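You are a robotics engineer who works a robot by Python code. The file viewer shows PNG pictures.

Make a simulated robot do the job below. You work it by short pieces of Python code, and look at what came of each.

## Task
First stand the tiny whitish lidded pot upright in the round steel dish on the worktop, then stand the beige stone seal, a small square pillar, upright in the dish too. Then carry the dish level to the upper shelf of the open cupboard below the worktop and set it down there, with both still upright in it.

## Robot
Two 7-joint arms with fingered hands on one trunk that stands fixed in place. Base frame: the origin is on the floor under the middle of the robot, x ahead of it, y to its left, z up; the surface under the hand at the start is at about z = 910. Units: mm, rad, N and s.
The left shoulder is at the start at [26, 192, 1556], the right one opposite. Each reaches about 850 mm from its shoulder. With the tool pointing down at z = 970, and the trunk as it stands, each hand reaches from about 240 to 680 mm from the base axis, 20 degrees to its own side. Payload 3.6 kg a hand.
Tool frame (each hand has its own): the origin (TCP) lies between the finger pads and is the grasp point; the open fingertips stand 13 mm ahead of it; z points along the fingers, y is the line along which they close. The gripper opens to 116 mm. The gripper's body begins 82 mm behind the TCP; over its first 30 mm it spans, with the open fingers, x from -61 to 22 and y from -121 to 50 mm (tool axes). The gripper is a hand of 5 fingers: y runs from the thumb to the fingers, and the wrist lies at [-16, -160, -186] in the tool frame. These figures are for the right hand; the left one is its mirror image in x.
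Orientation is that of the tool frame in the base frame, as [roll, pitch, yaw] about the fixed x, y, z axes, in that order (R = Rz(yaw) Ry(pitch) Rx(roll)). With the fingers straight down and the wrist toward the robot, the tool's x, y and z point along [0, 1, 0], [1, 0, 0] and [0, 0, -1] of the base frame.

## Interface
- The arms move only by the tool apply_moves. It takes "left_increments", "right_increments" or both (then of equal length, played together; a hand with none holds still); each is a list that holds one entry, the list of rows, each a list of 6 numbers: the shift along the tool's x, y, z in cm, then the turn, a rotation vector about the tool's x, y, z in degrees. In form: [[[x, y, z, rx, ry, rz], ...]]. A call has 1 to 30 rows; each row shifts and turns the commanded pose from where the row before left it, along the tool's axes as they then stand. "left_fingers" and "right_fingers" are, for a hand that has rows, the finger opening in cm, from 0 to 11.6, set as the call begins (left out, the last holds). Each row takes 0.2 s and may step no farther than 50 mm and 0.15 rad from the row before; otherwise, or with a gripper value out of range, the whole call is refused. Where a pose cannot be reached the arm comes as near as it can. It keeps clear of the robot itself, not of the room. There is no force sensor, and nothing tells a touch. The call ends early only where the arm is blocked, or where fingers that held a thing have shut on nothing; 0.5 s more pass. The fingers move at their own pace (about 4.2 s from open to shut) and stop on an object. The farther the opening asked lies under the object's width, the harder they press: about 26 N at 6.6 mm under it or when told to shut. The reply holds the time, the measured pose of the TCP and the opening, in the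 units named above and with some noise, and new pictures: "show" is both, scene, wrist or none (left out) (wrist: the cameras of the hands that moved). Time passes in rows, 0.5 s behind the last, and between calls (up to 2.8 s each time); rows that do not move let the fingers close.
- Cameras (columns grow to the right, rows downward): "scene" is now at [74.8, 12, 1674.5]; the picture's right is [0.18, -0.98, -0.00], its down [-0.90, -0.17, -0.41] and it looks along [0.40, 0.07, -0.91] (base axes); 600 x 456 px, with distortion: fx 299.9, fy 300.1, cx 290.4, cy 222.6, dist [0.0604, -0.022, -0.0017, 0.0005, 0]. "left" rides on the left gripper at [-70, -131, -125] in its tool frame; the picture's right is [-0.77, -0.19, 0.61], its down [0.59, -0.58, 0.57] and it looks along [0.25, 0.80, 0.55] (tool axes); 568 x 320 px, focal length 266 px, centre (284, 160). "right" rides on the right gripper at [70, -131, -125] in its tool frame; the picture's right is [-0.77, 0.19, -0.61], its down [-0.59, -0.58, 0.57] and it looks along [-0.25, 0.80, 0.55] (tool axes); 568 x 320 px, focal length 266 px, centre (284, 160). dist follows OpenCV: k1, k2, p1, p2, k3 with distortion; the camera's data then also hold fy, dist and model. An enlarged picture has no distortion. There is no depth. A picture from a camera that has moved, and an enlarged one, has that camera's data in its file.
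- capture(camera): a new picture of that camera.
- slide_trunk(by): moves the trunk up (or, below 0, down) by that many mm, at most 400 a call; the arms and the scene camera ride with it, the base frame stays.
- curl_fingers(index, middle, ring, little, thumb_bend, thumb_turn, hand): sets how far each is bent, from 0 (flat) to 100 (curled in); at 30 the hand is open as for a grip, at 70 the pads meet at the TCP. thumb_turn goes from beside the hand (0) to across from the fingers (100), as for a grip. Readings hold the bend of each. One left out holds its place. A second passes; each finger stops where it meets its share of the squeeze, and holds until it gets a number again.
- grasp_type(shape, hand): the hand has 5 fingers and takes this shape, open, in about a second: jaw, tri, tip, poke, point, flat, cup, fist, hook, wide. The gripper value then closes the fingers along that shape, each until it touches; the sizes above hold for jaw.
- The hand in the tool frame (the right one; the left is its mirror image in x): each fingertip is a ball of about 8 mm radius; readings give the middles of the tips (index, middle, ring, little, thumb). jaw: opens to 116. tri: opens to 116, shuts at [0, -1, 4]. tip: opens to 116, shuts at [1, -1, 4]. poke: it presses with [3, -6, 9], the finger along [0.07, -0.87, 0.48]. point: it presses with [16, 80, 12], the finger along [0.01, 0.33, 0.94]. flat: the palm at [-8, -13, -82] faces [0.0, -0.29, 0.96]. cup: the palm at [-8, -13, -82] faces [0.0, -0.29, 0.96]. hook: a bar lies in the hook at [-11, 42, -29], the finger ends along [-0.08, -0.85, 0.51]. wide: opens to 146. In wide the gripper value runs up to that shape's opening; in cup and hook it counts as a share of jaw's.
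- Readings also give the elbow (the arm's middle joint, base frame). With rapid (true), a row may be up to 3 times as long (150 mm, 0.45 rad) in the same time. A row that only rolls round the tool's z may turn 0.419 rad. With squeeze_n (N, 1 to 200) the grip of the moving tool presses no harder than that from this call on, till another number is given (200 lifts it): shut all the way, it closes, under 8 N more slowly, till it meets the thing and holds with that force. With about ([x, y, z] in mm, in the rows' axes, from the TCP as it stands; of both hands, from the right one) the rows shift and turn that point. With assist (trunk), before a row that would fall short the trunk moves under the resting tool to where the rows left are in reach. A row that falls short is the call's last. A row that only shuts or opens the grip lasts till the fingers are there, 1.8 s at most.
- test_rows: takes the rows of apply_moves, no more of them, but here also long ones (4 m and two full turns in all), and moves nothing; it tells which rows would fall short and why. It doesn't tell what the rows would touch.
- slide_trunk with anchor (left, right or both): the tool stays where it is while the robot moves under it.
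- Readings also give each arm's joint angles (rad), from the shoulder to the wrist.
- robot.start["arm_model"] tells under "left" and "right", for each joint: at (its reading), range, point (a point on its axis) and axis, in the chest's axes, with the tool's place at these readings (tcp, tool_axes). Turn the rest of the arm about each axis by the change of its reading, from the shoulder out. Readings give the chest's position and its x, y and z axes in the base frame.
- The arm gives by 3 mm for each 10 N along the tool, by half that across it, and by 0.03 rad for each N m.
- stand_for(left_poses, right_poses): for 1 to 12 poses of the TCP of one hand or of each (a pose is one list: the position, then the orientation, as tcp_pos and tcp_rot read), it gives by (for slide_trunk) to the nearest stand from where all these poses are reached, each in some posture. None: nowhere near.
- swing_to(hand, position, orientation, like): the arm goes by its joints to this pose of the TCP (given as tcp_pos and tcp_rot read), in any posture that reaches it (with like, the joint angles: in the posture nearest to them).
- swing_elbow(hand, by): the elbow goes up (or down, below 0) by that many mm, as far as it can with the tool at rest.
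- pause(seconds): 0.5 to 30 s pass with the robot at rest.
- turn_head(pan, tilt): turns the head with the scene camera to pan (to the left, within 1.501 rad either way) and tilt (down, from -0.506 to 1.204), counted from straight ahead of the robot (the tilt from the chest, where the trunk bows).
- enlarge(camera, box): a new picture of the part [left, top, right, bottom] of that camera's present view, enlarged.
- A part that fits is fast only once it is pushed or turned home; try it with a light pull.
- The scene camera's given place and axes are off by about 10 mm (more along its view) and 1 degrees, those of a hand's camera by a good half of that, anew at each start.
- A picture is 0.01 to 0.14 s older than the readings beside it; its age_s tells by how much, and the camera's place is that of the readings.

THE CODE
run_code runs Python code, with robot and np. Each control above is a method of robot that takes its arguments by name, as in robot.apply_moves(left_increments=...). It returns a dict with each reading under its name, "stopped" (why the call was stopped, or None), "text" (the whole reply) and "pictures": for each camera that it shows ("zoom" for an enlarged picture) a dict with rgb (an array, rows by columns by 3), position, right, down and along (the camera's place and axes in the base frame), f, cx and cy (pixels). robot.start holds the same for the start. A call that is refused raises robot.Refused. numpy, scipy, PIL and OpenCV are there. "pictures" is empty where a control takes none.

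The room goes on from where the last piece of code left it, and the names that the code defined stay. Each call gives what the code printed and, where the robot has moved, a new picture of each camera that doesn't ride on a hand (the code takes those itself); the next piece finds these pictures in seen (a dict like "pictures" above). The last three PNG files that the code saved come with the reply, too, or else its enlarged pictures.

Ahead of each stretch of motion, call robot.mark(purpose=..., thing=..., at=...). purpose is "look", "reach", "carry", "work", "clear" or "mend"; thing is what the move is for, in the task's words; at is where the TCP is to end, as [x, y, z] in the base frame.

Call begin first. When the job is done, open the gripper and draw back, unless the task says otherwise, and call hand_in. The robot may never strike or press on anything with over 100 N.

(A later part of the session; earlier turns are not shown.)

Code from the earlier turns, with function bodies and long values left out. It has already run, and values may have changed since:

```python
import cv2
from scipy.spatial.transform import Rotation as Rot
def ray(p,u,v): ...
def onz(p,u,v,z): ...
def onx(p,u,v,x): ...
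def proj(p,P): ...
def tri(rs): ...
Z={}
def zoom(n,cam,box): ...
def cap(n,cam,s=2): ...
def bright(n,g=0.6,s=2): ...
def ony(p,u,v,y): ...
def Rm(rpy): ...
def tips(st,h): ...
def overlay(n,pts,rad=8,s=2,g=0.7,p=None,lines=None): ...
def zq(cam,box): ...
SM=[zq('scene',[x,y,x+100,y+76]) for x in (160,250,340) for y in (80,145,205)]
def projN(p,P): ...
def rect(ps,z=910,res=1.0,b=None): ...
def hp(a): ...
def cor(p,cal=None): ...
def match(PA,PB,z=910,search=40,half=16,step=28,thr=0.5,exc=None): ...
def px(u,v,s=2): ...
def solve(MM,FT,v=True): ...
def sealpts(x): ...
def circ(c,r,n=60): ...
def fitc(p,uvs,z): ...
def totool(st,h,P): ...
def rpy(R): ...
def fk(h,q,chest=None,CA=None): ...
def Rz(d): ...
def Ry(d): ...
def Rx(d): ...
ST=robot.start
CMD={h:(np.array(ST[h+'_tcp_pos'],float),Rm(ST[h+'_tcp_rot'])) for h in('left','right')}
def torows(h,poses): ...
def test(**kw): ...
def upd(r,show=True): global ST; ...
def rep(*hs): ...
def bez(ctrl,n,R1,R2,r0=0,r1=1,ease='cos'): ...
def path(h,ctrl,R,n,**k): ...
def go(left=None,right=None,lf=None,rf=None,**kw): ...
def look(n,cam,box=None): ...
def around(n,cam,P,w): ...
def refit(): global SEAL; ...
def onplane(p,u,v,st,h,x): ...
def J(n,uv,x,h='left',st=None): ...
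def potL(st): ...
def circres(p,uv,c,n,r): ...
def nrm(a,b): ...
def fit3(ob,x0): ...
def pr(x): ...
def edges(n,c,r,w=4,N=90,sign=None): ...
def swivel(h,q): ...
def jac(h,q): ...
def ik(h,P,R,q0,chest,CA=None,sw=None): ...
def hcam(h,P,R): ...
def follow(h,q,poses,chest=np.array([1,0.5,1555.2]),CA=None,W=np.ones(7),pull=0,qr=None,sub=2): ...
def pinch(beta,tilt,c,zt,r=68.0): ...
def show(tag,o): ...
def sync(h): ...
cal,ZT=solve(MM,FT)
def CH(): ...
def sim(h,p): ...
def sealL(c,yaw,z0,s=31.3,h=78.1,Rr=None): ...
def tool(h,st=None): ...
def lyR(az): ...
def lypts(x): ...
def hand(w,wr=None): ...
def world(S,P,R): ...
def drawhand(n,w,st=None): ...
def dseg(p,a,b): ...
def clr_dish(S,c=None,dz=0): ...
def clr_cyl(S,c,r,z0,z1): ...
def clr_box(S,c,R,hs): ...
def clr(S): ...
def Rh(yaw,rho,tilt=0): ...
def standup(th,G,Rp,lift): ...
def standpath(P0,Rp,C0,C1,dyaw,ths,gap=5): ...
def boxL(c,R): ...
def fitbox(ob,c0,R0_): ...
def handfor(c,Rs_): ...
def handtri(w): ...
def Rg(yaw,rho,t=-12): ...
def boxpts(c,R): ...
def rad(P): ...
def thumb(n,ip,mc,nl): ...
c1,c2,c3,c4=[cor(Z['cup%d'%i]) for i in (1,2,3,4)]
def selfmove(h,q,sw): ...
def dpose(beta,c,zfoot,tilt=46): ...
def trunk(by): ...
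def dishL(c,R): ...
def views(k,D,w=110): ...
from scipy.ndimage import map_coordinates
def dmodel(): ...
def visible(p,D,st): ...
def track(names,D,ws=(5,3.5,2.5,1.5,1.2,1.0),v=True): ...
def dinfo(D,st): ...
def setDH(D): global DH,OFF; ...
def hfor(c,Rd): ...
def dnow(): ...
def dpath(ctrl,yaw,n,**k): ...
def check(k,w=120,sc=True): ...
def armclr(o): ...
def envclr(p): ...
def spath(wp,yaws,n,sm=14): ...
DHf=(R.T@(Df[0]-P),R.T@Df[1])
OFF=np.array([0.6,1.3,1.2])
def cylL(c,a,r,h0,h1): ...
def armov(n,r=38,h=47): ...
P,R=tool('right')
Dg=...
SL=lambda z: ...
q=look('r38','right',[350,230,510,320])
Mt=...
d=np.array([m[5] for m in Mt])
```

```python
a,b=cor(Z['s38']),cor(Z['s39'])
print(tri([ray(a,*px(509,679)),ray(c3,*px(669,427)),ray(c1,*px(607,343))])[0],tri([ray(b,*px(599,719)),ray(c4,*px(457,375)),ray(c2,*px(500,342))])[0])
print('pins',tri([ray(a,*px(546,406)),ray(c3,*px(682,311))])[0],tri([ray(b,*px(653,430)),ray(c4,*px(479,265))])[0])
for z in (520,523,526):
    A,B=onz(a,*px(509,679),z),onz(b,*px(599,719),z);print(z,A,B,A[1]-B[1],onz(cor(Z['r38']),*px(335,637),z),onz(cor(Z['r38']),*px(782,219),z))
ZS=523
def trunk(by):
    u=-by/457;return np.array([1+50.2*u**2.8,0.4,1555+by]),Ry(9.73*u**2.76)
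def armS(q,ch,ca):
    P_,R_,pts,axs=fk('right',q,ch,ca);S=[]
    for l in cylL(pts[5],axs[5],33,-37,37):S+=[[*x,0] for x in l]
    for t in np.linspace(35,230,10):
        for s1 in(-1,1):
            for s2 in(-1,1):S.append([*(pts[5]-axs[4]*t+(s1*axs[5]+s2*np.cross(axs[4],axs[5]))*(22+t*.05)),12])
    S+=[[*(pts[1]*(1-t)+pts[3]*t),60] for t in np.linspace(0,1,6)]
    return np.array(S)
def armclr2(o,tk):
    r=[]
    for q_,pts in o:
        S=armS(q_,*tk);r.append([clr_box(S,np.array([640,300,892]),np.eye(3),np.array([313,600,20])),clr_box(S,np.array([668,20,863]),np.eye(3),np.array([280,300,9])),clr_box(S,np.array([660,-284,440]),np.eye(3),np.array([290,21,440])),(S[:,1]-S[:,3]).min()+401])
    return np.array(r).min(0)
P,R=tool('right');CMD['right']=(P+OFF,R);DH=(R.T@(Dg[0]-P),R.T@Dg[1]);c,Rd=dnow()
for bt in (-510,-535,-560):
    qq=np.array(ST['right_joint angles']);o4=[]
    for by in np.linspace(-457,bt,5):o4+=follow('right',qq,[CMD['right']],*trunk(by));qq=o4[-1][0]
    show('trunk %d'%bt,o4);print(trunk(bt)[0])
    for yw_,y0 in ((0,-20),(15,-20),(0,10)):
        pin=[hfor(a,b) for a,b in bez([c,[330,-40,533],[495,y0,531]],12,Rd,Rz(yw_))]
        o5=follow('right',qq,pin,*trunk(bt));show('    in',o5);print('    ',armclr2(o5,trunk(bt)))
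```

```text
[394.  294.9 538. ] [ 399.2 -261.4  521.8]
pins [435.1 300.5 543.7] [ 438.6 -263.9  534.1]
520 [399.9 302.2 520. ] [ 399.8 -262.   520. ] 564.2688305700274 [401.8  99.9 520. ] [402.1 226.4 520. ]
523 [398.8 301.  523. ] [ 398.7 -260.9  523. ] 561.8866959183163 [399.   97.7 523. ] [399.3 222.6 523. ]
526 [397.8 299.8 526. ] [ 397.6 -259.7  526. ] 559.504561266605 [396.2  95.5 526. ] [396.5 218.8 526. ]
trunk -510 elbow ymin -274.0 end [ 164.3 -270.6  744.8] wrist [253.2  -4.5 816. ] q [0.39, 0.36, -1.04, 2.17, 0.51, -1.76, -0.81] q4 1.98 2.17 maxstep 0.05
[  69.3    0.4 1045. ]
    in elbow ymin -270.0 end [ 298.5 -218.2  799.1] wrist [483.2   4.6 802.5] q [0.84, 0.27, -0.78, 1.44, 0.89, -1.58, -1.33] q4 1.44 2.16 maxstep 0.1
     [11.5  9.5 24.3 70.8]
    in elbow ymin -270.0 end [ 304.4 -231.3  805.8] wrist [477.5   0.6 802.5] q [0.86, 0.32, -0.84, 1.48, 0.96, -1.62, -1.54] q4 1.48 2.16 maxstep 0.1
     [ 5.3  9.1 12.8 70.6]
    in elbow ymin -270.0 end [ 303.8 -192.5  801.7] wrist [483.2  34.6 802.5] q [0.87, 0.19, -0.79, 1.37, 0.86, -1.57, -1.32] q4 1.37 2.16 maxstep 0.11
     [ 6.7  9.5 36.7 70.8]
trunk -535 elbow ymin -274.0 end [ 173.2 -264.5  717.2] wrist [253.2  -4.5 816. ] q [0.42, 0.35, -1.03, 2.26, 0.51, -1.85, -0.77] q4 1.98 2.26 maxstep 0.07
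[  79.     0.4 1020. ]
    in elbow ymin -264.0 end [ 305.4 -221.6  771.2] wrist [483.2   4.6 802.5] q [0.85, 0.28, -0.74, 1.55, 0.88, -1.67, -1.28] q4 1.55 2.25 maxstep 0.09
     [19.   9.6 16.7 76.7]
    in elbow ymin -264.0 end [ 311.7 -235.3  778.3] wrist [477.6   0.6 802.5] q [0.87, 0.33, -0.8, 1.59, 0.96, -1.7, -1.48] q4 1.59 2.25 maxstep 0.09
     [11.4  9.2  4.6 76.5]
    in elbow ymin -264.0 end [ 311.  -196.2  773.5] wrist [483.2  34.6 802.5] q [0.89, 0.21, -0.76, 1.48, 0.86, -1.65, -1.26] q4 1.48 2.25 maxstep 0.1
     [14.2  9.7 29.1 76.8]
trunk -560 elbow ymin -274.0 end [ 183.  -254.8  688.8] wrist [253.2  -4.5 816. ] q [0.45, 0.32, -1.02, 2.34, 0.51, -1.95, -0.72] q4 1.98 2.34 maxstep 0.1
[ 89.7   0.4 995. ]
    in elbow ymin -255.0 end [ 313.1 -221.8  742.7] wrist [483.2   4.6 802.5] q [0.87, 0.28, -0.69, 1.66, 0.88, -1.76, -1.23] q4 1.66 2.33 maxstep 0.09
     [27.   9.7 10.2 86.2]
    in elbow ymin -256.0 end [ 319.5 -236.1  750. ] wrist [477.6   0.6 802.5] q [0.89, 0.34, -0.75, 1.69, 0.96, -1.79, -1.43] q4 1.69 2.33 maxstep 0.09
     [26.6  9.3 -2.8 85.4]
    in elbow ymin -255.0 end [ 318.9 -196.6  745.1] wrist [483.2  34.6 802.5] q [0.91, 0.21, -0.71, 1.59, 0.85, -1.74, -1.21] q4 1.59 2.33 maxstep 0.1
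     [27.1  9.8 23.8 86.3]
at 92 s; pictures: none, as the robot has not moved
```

```python
robot.mark(purpose='carry',thing='round steel dish',at=[462,78,548])
upd(robot.slide_trunk(by=-93,anchor='both'));rep('left','right');assert ST['stopped'] is None
Dg=check(40,sc=False)
P,R=tool('right');CMD['right']=(P+OFF,R);DH=(R.T@(Dg[0]-P),R.T@Dg[1]);c,Rd=dnow()
p=dpath([[320,-20,540],[372,-5,535]],-5,12)
o=sim('right',p);show('',o);cl=armclr2(o,CH());print(cl);t=test(right=p);print(t['text']);assert 'every row' in t['text'] and cl.min()>8
go(right=p);Dh=check(41,w=110)
```

```text
left t 94.1 pos [552.5, 223.8, 1190.6] err [ 0.7  1.2 -1.2] [ 0.  -0.   0.1] w 61.7 elbow [318.4, 419.0, 1092.0] 
  q [1.705, 1.321, -0.182, 1.443, 1.775, -1.703, -0.047] bend [49.0, 49.0, 50.0, 49.0, 48.0, 100.0] 
  tips [[-8.7, 36.5, 5.2], [9.7, 38.8, 5.1], [26.9, 38.0, 0.2], [43.4, 41.1, -16.6], [0.6, -39.1, 5.1]]
right t 94.1 pos [224.2, 7.6, 570.3] err [-1.1 -1.  -1.5] [-0.1  0.1  0. ] w 0.2 elbow [173.8, -260.6, 702.0] 
  q [0.433, 0.332, -1.023, 2.299, 0.508, -1.904, -0.752] bend [71.0, 70.0, 100.0, 100.0, 70.0, 100.0] 
  tips [[9.2, 3.5, 5.0], [-10.1, 8.0, 3.8], [-25.9, -25.1, -65.0], [-38.1, -27.6, -71.8], [0.0, -8.2, 2.8]]
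chest [82.9, 1.0, 1006.6] [0.9615, -0.0001, -0.2748]
dish [265.7 -47.  548.9] lean(out,lat) [ 3.8 -1. ] yaw -8.4 | in tool [ -5.9 -56.9  34.9] up [-0.015, -0.511, -0.859]
  n 142 med res 0.26
 elbow ymin -258.0 end [ 241.3 -227.7  717.7] wrist [363.7  20.  804.2] q [0.64, 0.26, -0.84, 1.97, 0.71, -1.79, -0.97] q4 1.97 2.29 maxstep 0.04
[26.5 24.5 73.4 82.8]
every row is in reach
right fingertips at the last pose, as now bent (base frame): [[320.0, 42.0, 554.0], [333.0, 56.0, 553.0], [341.0, 71.0, 629.0], [350.0, 79.0, 637.0], [333.0, 40.0, 562.0]]
right t 97.0 pos [327.9, 45.9, 561.2] err [-0.6 -0.9 -0.9] [0.  0.1 0. ] w 0.2 elbow [267.4, -244.0, 732.4] 
  q [0.717, 0.328, -0.923, 1.972, 0.796, -1.707, -0.874] bend [71.0, 70.0, 100.0, 100.0, 69.0, 100.0] 
  tips [[9.0, 4.4, 3.7], [-10.1, 8.0, 3.8], [-25.9, -25.1, -65.0], [-38.1, -27.6, -71.8], [-0.2, -8.3, 3.0]]
chest [83.0, 1.3, 1006.0] [0.9612, -0.0001, -0.2759]
{"right joints allow a turn about the tool's z of": [1.222, -1.571]}
dish [372.6  -5.4 524.1] lean(out,lat) [-2.1 -2.2] yaw -4.3 | in tool [ -6.7 -52.8  45.6] up [-0.052, -0.541, -0.84]
  n 181 med res 0.24
at 97 s; pictures: scene, r40.png, s41.png, r41.png
```

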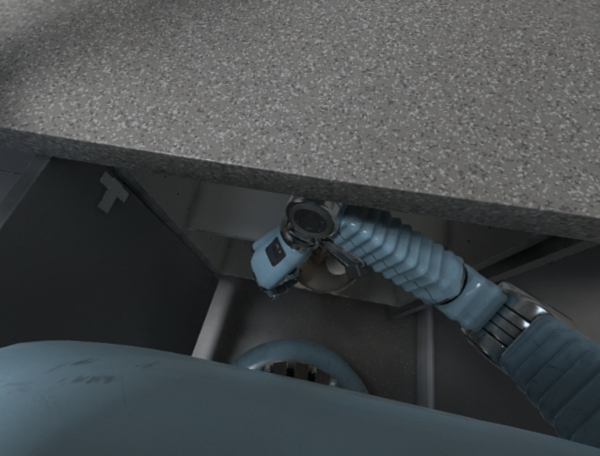

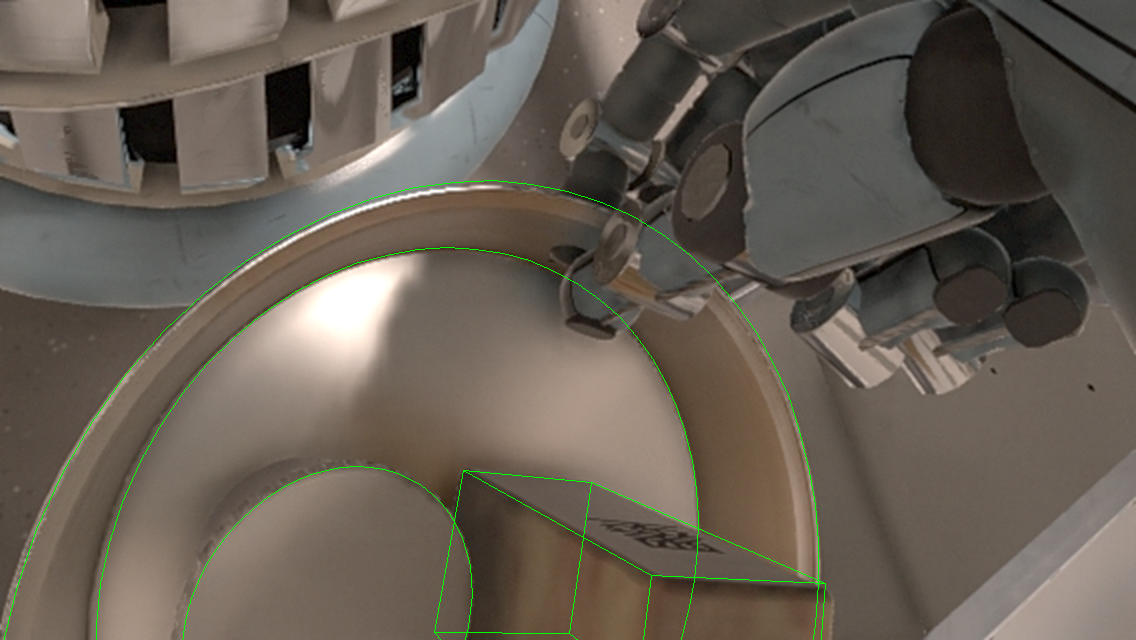

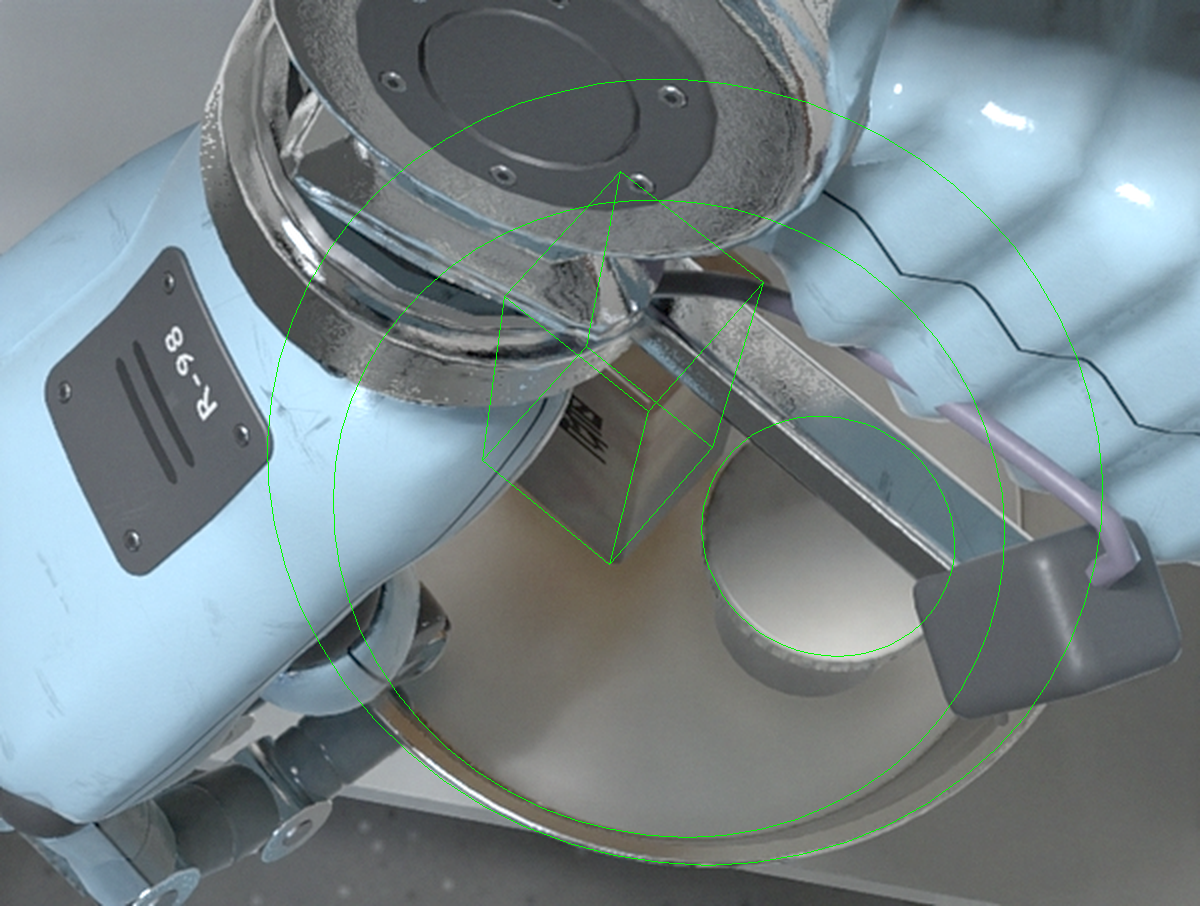

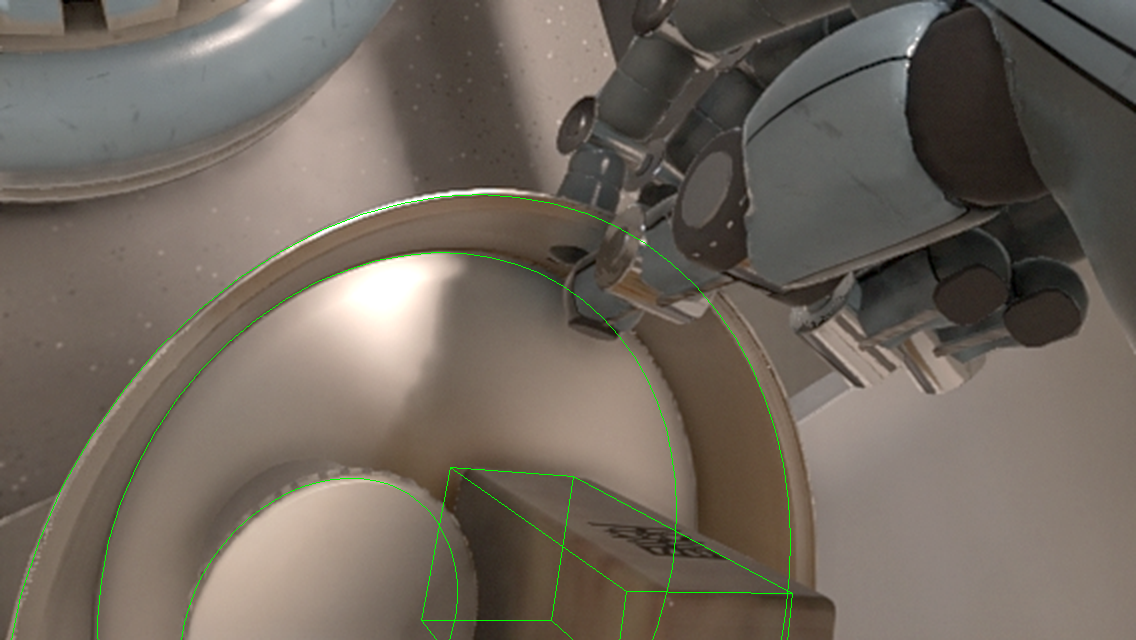

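```python
print(DH, DHf, OFF, dnow())
D=check(42,sc=False)
z=robot.capture(camera='scene')['pictures']['scene']
from PIL import Image
Image.fromarray(z['rgb']).resize((1200,912),Image.LANCZOS).save('sc.png')
z=robot.capture(camera='right')['pictures']['right']
Image.fromarray(z['rgb']).resize((1136,640),Image.LANCZOS).save('rc.png')
```

```text
(array([ -5.6, -44.1,  56.4]), array([[-0.8, -0.7, -0. ],
       [-0.6,  0.7, -0.5],
       [ 0.3, -0.4, -0.9]])) (array([ -5.5, -43.8,  60.4]), array([[-0.8, -0.6, -0. ],
       [-0.5,  0.7, -0.5],
       [ 0.4, -0.4, -0.9]])) [0.6 1.3 1.2] (array([372.,  -5., 535.]), array([[ 1. ,  0.1, -0. ],
       [-0.1,  1. ,  0. ],
       [-0. ,  0. ,  1. ]]))
dish [372.1  -4.2 531.3] lean(out,lat) [-1.3 -1.8] yaw -4.7 | in tool [ -6.9 -55.2  38.5] up [-0.046, -0.529, -0.847]
  n 142 med res 0.24
at 97 s; pictures: r42.png, sc.png, rc.png
```

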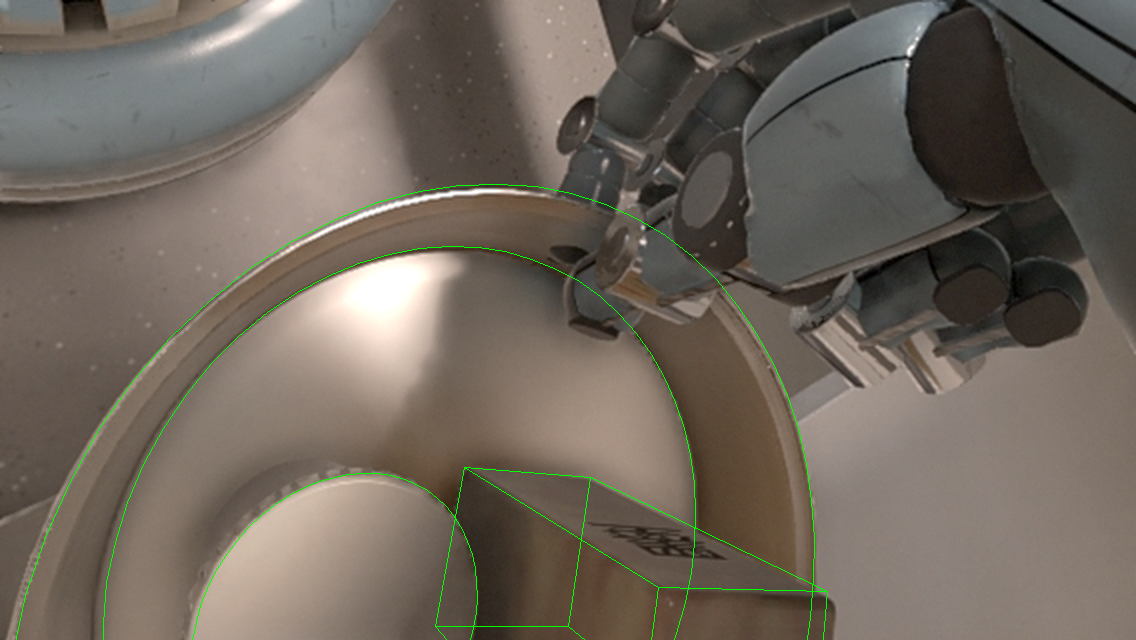

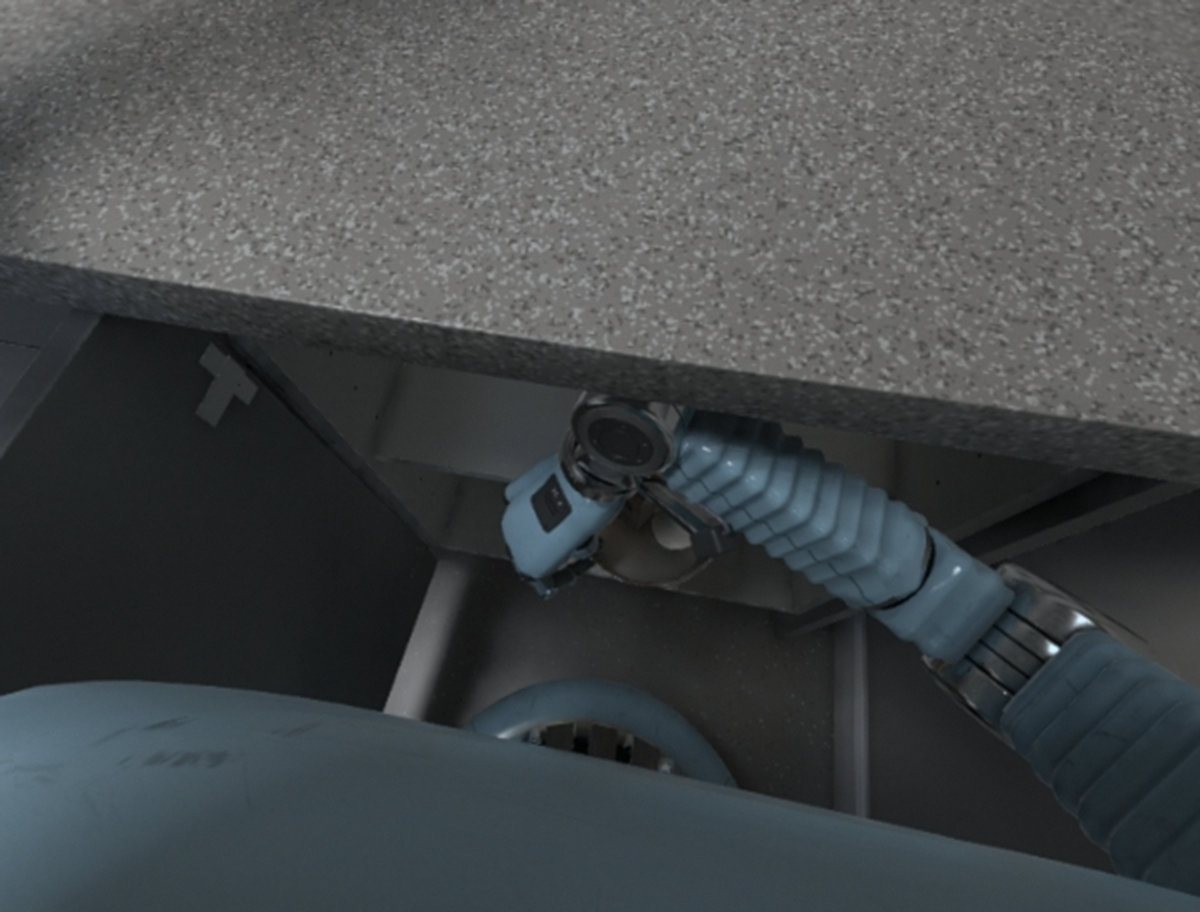

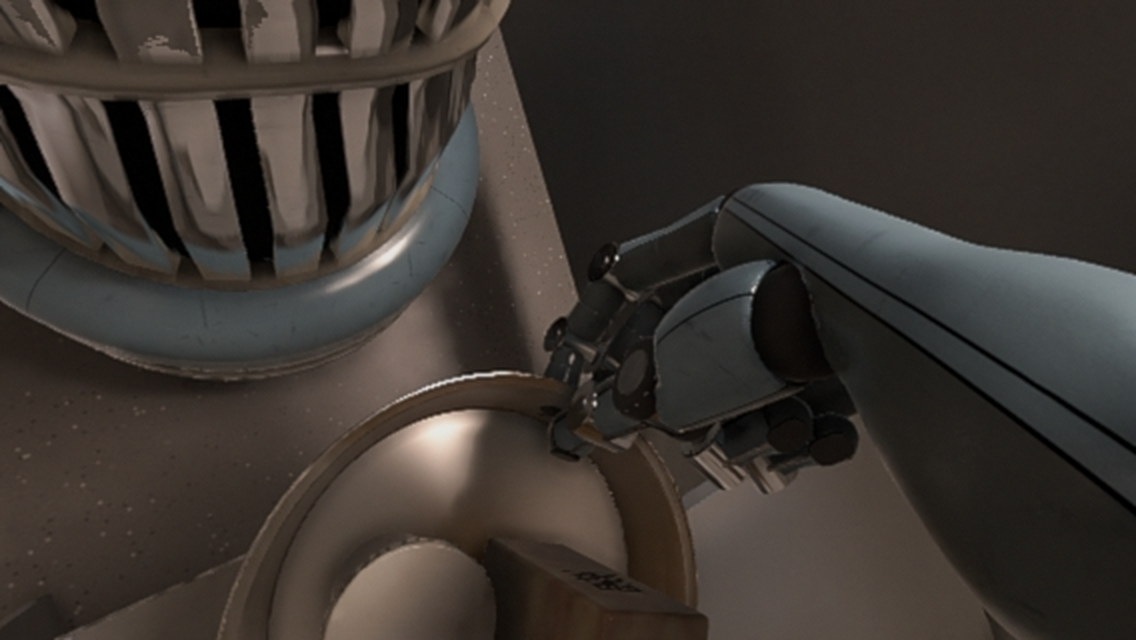

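```python
D42=D
setDH(D42)
print(dnow())
for tgt,yw in [((495,20,531),-5),((500,25,531),-5),((505,35,531),-5),((500,35,531),-10),((500,25,531),-15),((500,45,531),-5)]:
    p=dpath([tgt],yw,12)
    o=sim('right',p);show(str(tgt)+str(yw),o);print(armclr2(o,CH()), armclr2(o[-1:],CH()))
```

```text
(array([372.1,  -4.3, 531.4]), array([[ 1. ,  0.1,  0. ],
       [-0.1,  1. ,  0. ],
       [-0. , -0. ,  1. ]]))
(495, 20, 531)-5 elbow ymin -242.0 end [ 326.2 -200.9  768.5] wrist [476.3  44.1 803.3] q [0.95, 0.24, -0.82, 1.54, 0.88, -1.6, -1.09] q4 1.54 1.97 maxstep 0.06
[10.4  9.9 15.5 98.7] [ 10.4  10.3  16.  140.1]
(500, 25, 531)-5 elbow ymin -242.0 end [ 329.3 -195.1  771. ] wrist [481.3  49.1 803.3] q [0.96, 0.23, -0.82, 1.51, 0.88, -1.6, -1.1] q4 1.51 1.97 maxstep 0.06
[ 7.2  9.8 17.3 98.8] [  7.2  10.2  19.2 145.9]
(505, 35, 531)-5 elbow ymin -242.0 end [ 333.1 -184.8  774.4] wrist [486.3  59.1 803.3] q [0.98, 0.2, -0.82, 1.46, 0.88, -1.59, -1.11] q4 1.46 1.97 maxstep 0.07
[ 3.2  9.8 20.9 98.9] [  3.2  10.2  26.5 152.4]
(500, 35, 531)-10 elbow ymin -242.0 end [ 329.4 -182.3  771.1] wrist [483.4  60.7 803.3] q [0.97, 0.19, -0.81, 1.47, 0.84, -1.58, -1.03] q4 1.47 1.97 maxstep 0.07
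[ 7.1 10.1 24.3 99. ] [  7.1  10.6  30.3 152.3]
(500, 25, 531)-15 elbow ymin -242.0 end [ 326.5 -187.2  768.5] wrist [485.6  52.1 803.3] q [0.95, 0.2, -0.79, 1.48, 0.82, -1.58, -0.96] q4 1.48 1.97 maxstep 0.06
[10.2 10.3 23.6 98.9] [ 10.2  11.   27.4 152.2]
(500, 45, 531)-5 elbow ymin -242.0 end [ 332.3 -177.3  773.9] wrist [481.3  69.1 803.3] q [0.99, 0.18, -0.83, 1.46, 0.87, -1.59, -1.09] q4 1.46 1.97 maxstep 0.07
[ 3.8  9.9 24.6 99.1] [  3.8  10.3  33.6 152.4]
at 97 s; pictures: none, as the robot has not moved
```

```python
Pend=hfor((495,20,523),Rz(-10))[0]
robot.mark(purpose='carry',thing='round steel dish',at=[float(v) for v in Pend])
p=dpath([(440,10,531)],-8,9)
print(test(right=p)['text'][:300])
o=sim('right',p);show('a',o)
r=go(right=p)
print('err',CMD['right'][0]-tool('right')[0], Rot.from_matrix(CMD['right'][1]@tool('right')[1].T).as_rotvec(degrees=True))
D=check(43,sc=False)
```

```text
every row is in reach
right fingertips at the last pose, as now bent (base frame): [[390.0, 59.0, 553.0], [404.0, 73.0, 551.0], [410.0, 87.0, 628.0], [419.0, 95.0, 636.0], [403.0, 57.0, 560.0]]
a elbow ymin -242.0 end [ 297.5 -220.   747.8] wrist [422.6  35.1 803.3] q [0.83, 0.28, -0.86, 1.76, 0.81, -1.65, -0.94] q4 1.76 1.97 maxstep 0.04
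right t 99.1 pos [397.5, 62.0, 557.1] err [-0.8 -1.6 -2.9] [0.2 0.1 0.2] w 0.2 elbow [295.3, -219.7, 748.0] 
  q [0.834, 0.283, -0.866, 1.758, 0.815, -1.637, -0.939] bend [71.0, 70.0, 100.0, 100.0, 69.0, 100.0] 
  tips [[9.0, 4.4, 3.7], [-10.1, 7.1, 3.5], [-25.9, -25.1, -65.0], [-38.1, -27.6, -71.8], [-0.4, -8.8, 2.6]]
chest [83.2, 1.4, 1006.0] [0.9611, -0.0001, -0.2761]
{"right joints allow a turn about the tool's z of": [1.745, -1.222]}
err [0.8 1.6 2.9] [-0.2 -0.1 -0.2]
dish [439.6   9.  527.5] lean(out,lat) [-3.1  2. ] yaw -9.7 | in tool [ -5.3 -55.9  40.3] up [-0.009, -0.571, -0.821]
  n 134 med res 0.2
at 99 s; pictures: scene, r43.png
```

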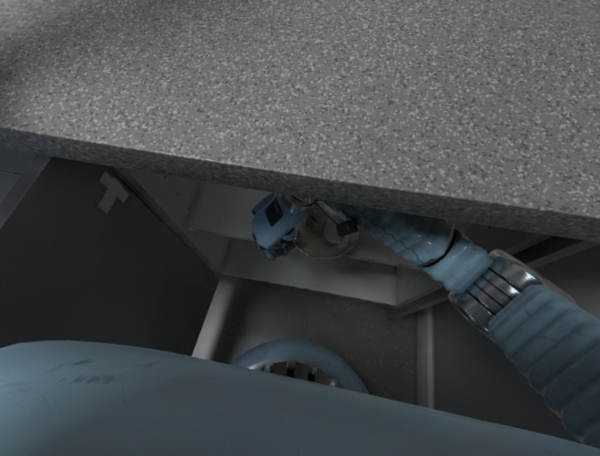

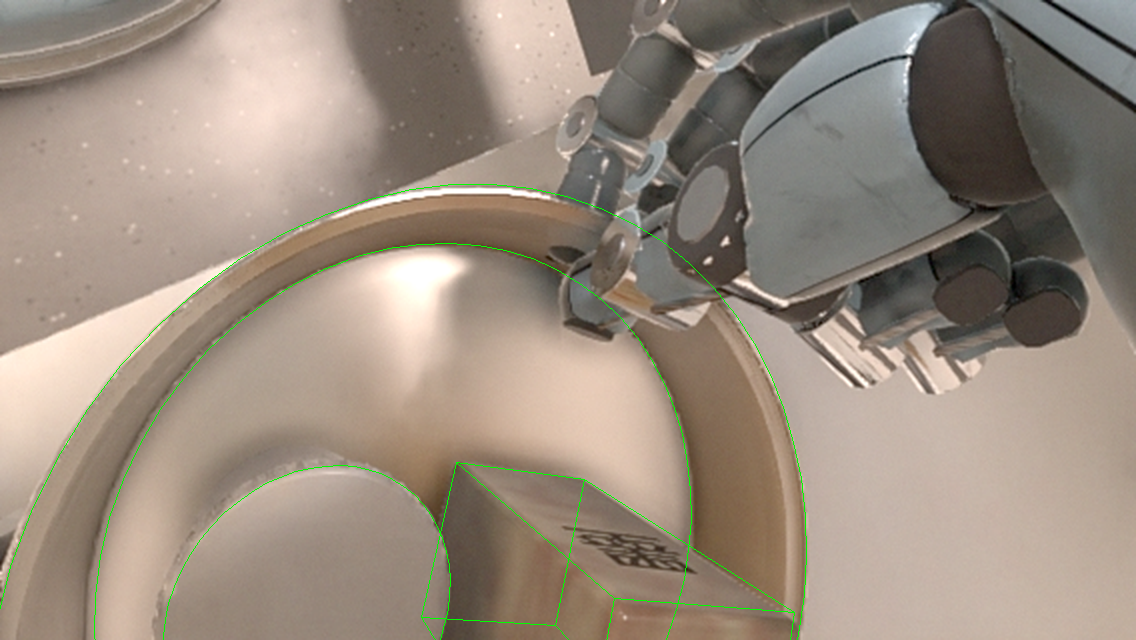

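```python
D43=D
P,R=tool('right')
A=(R.T@(D43[0]-P),R.T@D43[1])
Rm=Rot.from_matrix([A[1],DH[1]]).mean(weights=[.6,.4]).as_matrix()
DH=(A[0]*.6+DH[0]*.4,Rm);OFF=CMD['right'][0]-P
print(dnow())
p=spath([(470,16,531.5),(495,20,531.5),(495,20,524)],[-9.5,-10,-10],12,sm=3)
print(np.array([a for a,b in p]).round(1))
o=sim('right',p);show('a',o);print(armclr2(o,CH()))
t=test(right=p)['text'];print(t[:60])
if t.startswith('every') and armclr2(o,CH()).min()>5:
    r=go(right=p)
    D=check(44,sc=False)
```

```text
(array([439.6,   9. , 528.2]), array([[ 1. ,  0.2, -0. ],
       [-0.2,  1. , -0. ],
       [-0. ,  0. ,  1. ]]))
v 42.0 a 118.0
[[399.3  63.9 560. ]
 [402.5  64.8 560. ]
 [407.5  66.3 560. ]
 [414.   68.1 560.2]
 [421.6  70.  560.7]
 [429.8  71.9 561.3]
 [438.1  73.4 561.4]
 [445.9  74.8 561.4]
 [452.1  75.8 560.8]
 [454.3  76.2 557.9]
 [454.5  76.2 554.9]
 [454.5  76.2 553.9]]
a elbow ymin -220.0 end [ 328.8 -189.5  770.3] wrist [479.   56.4 798. ] q [0.96, 0.21, -0.83, 1.49, 0.84, -1.6, -1.03] q4 1.49 1.75 maxstep 0.03
[  6.9   8.9  20.7 121. ]
every row is in reach
right fingertips at the last pose, as 
Traceback (most recent call last):
  File "code82", line 13, in <module>
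    r=go(right=p)
  File "code13", line 33, in go
    rep(*[h for h,p in(('left',left),('right',right)) if p is not None])
    ~~~^^^^^^^^^^^^^^^^^^^^^^^^^^^^^^^^^^^^^^^^^^^^^^^^^^^^^^^^^^^^^^^^^
  File "code13", line 12, in rep
    e=np.degrees(Rot.from_matrix(Rm(ST[h+'_tcp_rot'])@CMD[h][1].T).as_rotvec())
                                 ~~^^^^^^^^^^^^^^^^^^
TypeError: 'numpy.ndarray' object is not callable
at 102 s; pictures: scene
```

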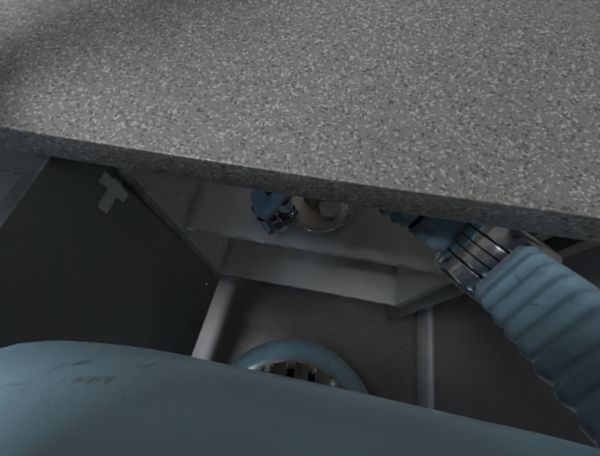

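```python
def Rm(e): return Rot.from_euler('xyz',e).as_matrix()
rep('right');print(ST.get('stopped'))
D=check(44,sc=False)
around('s44','scene',np.array([480,25,540]),130)
overlay('s44',[],p=cor(Z['s44']),lines=dishL(*D))
```

```text
right t 101.9 pos [454.3, 77.1, 553.0] err [-0.2  0.9 -0.9] [-0.2 -0.  -0.1] w 0.2 elbow [337.8, -193.5, 777.2] 
  q [0.995, 0.232, -0.878, 1.487, 0.883, -1.571, -0.998] bend [71.0, 70.0, 100.0, 100.0, 71.0, 100.0] 
  tips [[9.0, 3.7, 6.2], [-11.3, 6.6, 4.2], [-25.9, -25.1, -65.0], [-38.1, -27.6, -71.8], [-1.1, -7.9, 2.6]]
chest [83.5, 1.4, 1004.5] [0.9609, -0.0001, -0.2769]
None
dish [494.8  19.7 527.5] lean(out,lat) [ 1.6 -0.4] yaw -10.2 | in tool [ -4.2 -57.3  39.2] up [-0.031, -0.533, -0.845]
  n 135 med res 0.22
at 102 s; pictures: r44.png, s44.png
```

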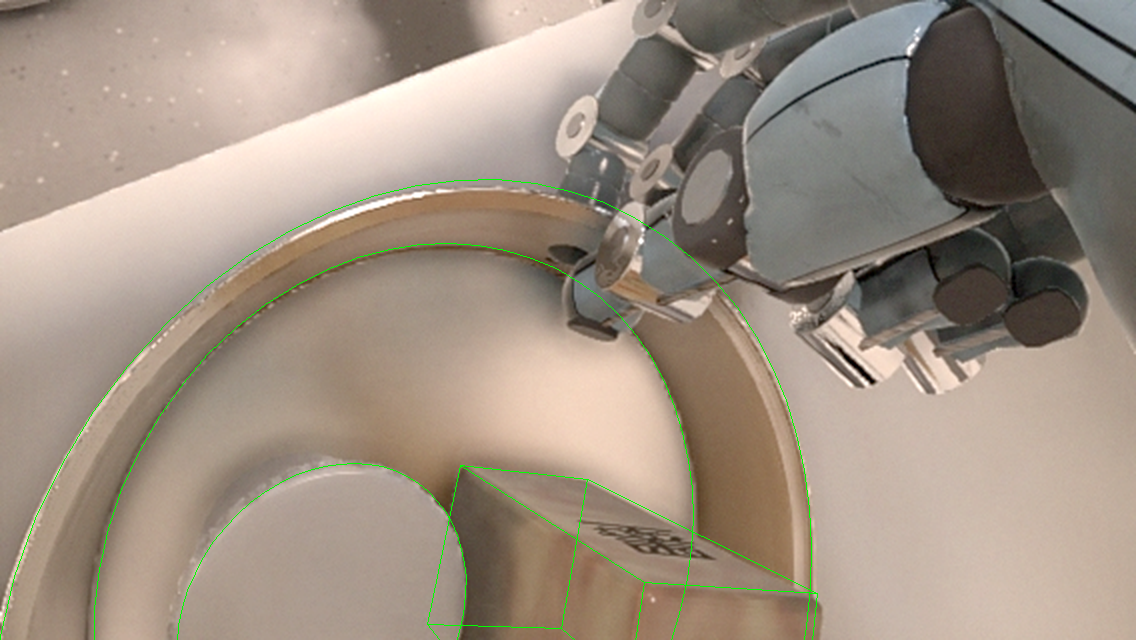

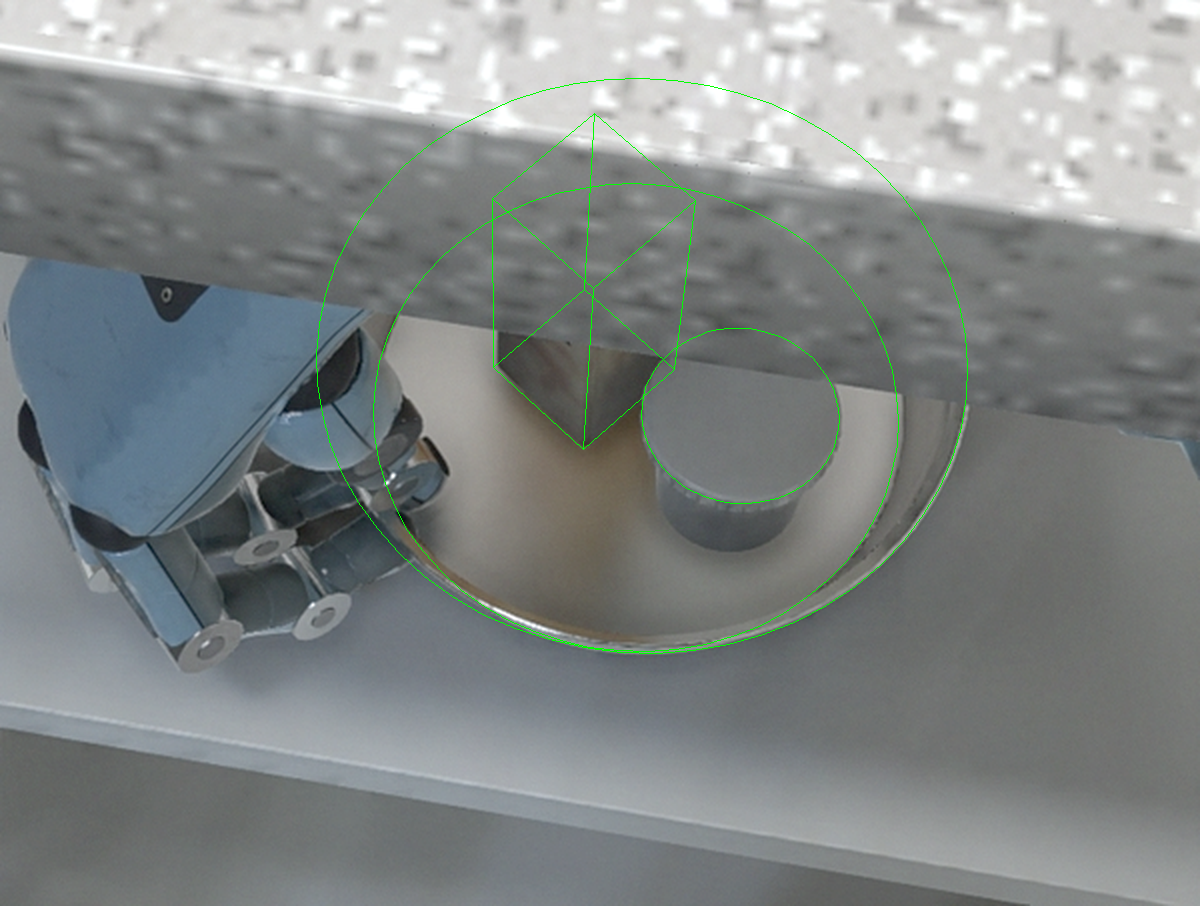

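```python
print(Z['r44']['rgb'].shape,Z['s44']['rgb'].shape)
def ray(p,u,v):
    d=np.array(p['along'])+np.array(p['right'])*(u-p['cx'])/p['f']+np.array(p['down'])*(v-p['cy'])/p['f'];return np.array(p['position']),d
def xz(n,uvs,s):
    p=cor(Z[n]);out=[]
    for u,v in uvs:
        o,d=ray(p,u*s,v*s)
        out.append([(o+d*(z-o[2])/d[2]).round(1) for z in (520,523,526,529)])
    print(n,np.array(out))
xz('r44',[(0,230),(300,113),(600,7)],Z['r44']['rgb'].shape[1]/1136)
xz('s44',[(0,702),(600,790),(1190,877)],Z['s44']['rgb'].shape[1]/1200)
q=ST['right_joint angles'];print(fk('right',q,*CH())[2], armclr2([(q,None)],CH()))
```

```text
(320, 568, 3) (453, 600, 3)
r44 [[[399.3 -30.  520. ]
  [399.5 -29.7 523. ]
  [399.7 -29.3 526. ]
  [399.8 -29.  529. ]]

 [[398.3  31.8 520. ]
  [398.5  31.3 523. ]
  [398.7  30.8 526. ]
  [398.9  30.3 529. ]]

 [[399.7 115.7 520. ]
  [399.9 114.  523. ]
  [400.1 112.3 526. ]
  [400.2 110.6 529. ]]]
s44 [[[ 400.2  157.3  520. ]
  [ 399.2  156.6  523. ]
  [ 398.1  155.9  526. ]
  [ 397.1  155.3  529. ]]

 [[ 403.9   13.2  520. ]
  [ 402.8   13.2  523. ]
  [ 401.7   13.2  526. ]
  [ 400.7   13.3  529. ]]

 [[ 407.3 -124.   520. ]
  [ 406.2 -123.3  523. ]
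  [ 405.1 -122.6  526. ]
  [ 404.  -121.9  529. ]]]
[[ 102.4 -123.2  999.2]
 [ 121.  -188.5 1003. ]
 [ 182.3 -197.5  932.9]
 [ 336.4 -192.2  775.5]
 [ 394.2 -115.2  767.1]
 [ 478.8   58.9  796.9]
 [ 472.7   71.   743.6]] [  1.1  17.6  18.4 148.8]
at 102 s; pictures: none, as the robot has not moved
```

```python
D44=D
P,R=CMD['right']
p=[(P+np.array([0,0,-d]),R) for d in (1.5,3.5,4.5)]
r=go(right=p)
D=check(45,sc=False)
around('s45','scene',np.array([480,25,540]),130)
overlay('s45',[],p=cor(Z['s45']),lines=dishL(*D))
```

```text
right t 102.7 pos [454.3, 76.4, 548.0] err [-0.2  0.2 -1.4] [-0.1  0.  -0.1] w 0.2 elbow [335.0, -191.6, 775.1] 
  q [0.988, 0.232, -0.881, 1.48, 0.88, -1.56, -1.005] bend [71.0, 70.0, 100.0, 100.0, 71.0, 100.0] 
  tips [[9.0, 3.7, 6.2], [-11.3, 6.6, 4.2], [-25.9, -25.1, -65.0], [-38.1, -27.6, -71.8], [-1.1, -7.9, 2.6]]
chest [83.5, 1.3, 1004.5] [0.9609, -0.0001, -0.277]
{"right joints allow a turn about the tool's z of": [1.745, -0.698]}
dish [494.8  18.4 521.5] lean(out,lat) [ 1.4 -0.3] yaw -10.7 | in tool [ -3.8 -57.4  40.2] up [-0.028, -0.534, -0.845]
  n 135 med res 0.24
at 103 s; pictures: scene, r45.png, s45.png
```

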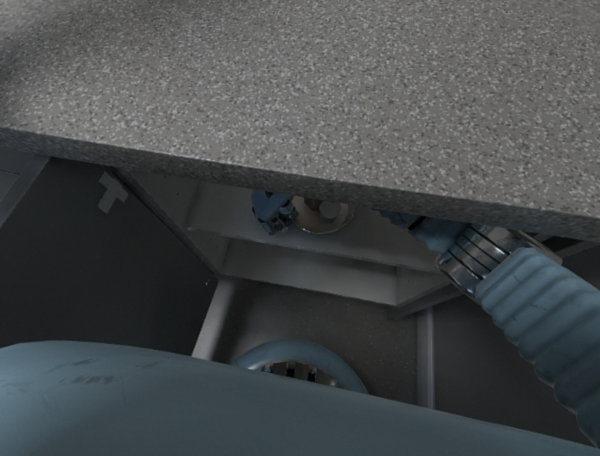

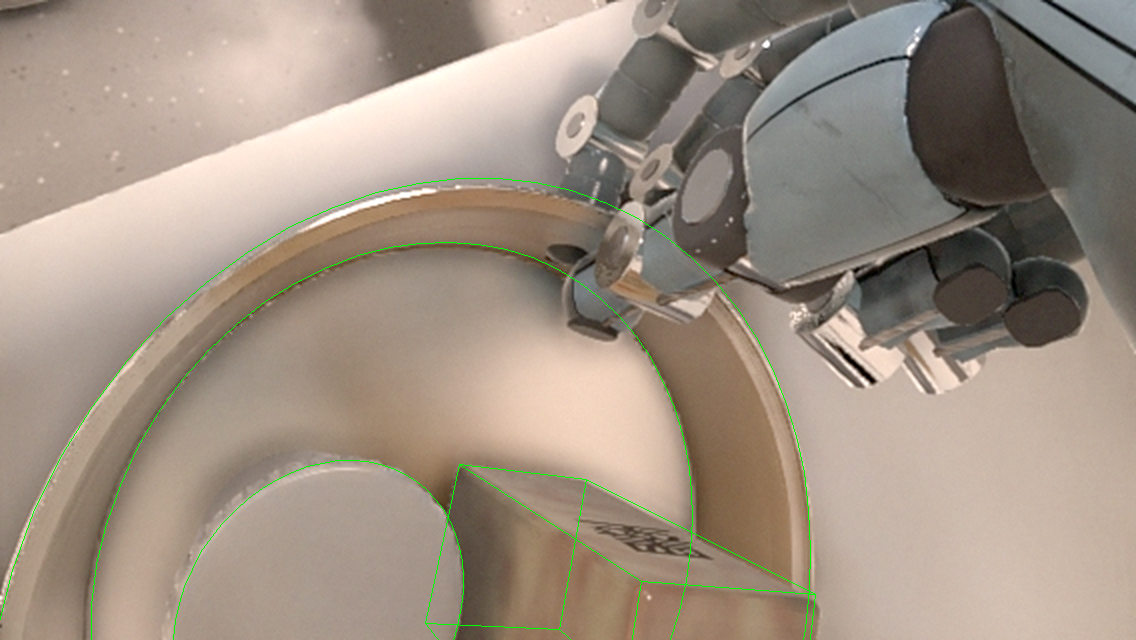

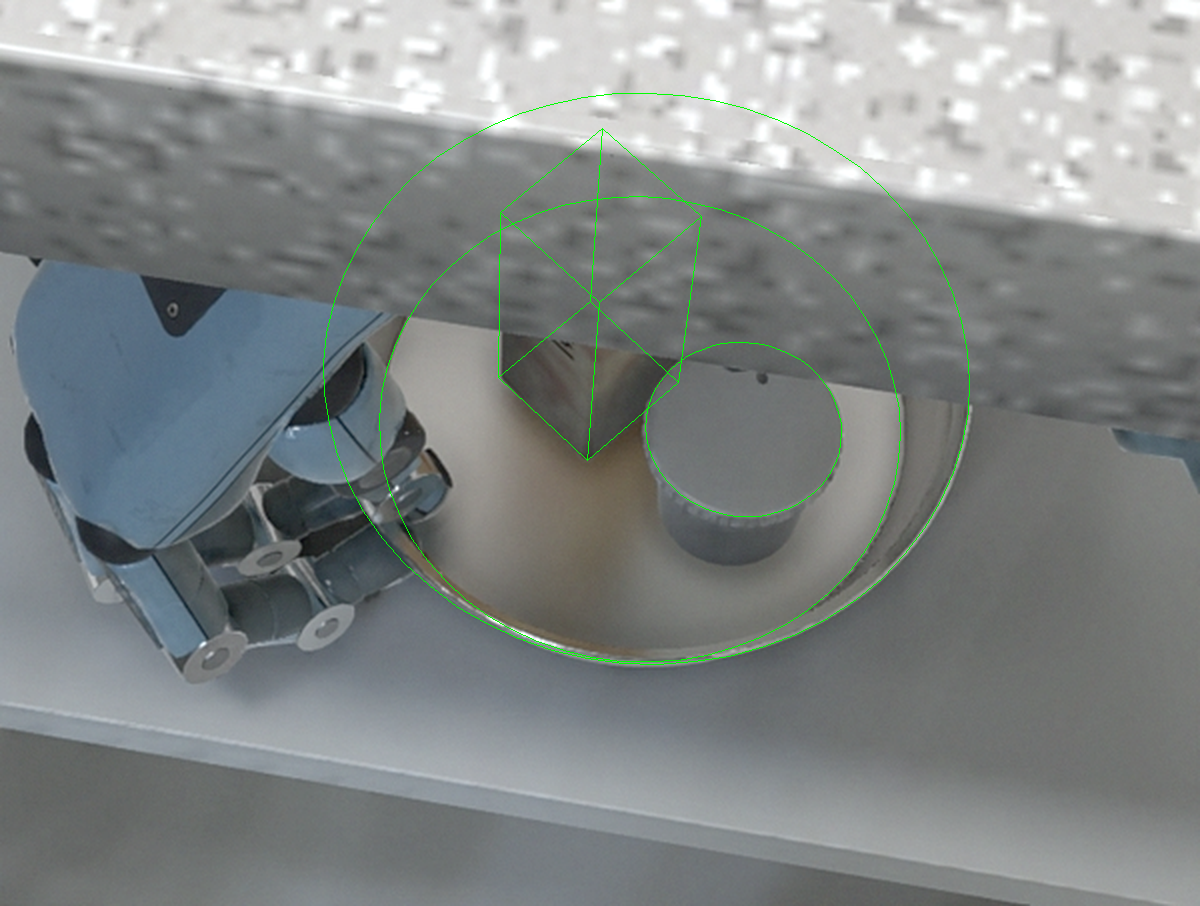

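```python
def edgefit(n,segs):
    p=cor(Z[n]);g=cv2.GaussianBlur(np.sqrt(p['rgb'].astype(np.float32)),(0,0),0.8);out=[]
    for a,b in segs:
        a=np.array(a)/2-.25;b=np.array(b)/2-.25;t=(b-a)/np.linalg.norm(b-a);nn=np.array([-t[1],t[0]])
        for u in np.linspace(0.1,0.9,5):
            c=a+(b-a)*u;s=np.linspace(-3.5,3.5,29)
            def sm(d):
                return sum(np.stack([map_coordinates(g[...,k],((c+e*t)[None]+(s+d)[:,None]*nn).T[::-1],order=1,mode='nearest') for k in range(3)],-1) for e in(-3,-1.5,0,1.5,3))
            gr=np.linalg.norm(sm(.7)-sm(-.7),axis=1);out.append(c+s[gr.argmax()]*nn)
    return [ray(p,*u) for u in out]
E={'r42':edgefit('r42',[((803,421),(848,396))]),'r43':edgefit('r43',[((0,355),(230,263)),((410,188),(555,128))]),'r44':edgefit('r44',[((0,230),(600,7))]),'r45':edgefit('r45',[((0,233),(600,2))])}
for n,rs in E.items():
    print(n,rs[0][0])
    for z in(515,523):print('  ',z,[tuple((o+d*(z-o[2])/d[2])[:2].round(1).tolist()) for o,d in rs])
im=Image.open('r42.png').crop((740,320,940,470)).resize((1000,750),Image.LANCZOS);im.save('c.png')
```

```text
r42 [297.4 -44.4 739.3]
   515 [(403.5, 114.8), (403.5, 118.5), (403.4, 122.3), (403.3, 126.1), (403.3, 130.0)]
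   523 [(399.7, 109.1), (399.7, 112.7), (399.6, 116.4), (399.5, 120.0), (399.6, 123.8)]
r43 [355.8 -26.6 735.3]
   515 [(368.3, -47.0), (368.6, -38.5), (368.5, -29.7), (368.4, -20.4), (368.4, -10.6), (368.4, 43.1), (368.2, 51.4), (368.1, 60.0), (368.2, 68.9), (368.9, 78.1)]
   523 [(367.9, -46.2), (368.1, -38.1), (368.0, -29.6), (367.9, -20.6), (367.9, -11.2), (367.9, 40.6), (367.7, 48.6), (367.6, 56.8), (367.8, 65.4), (368.5, 74.3)]
r44 [411.2  -5.4 733.6]
   515 [(399.2, -19.5), (399.1, 4.8), (399.2, 32.2), (398.9, 63.2), (398.8, 98.7)]
   523 [(399.6, -19.0), (399.6, 4.4), (399.6, 30.8), (399.4, 60.7), (399.3, 94.9)]
r45 [411.8  -6.8 727.6]
   515 [(400.2, -20.2), (400.2, 3.5), (400.2, 30.3), (400.1, 60.6), (400.6, 95.4)]
   523 [(400.7, -19.7), (400.7, 3.1), (400.7, 28.9), (400.5, 58.1), (401.0, 91.6)]
at 103 s; pictures: c.png
```

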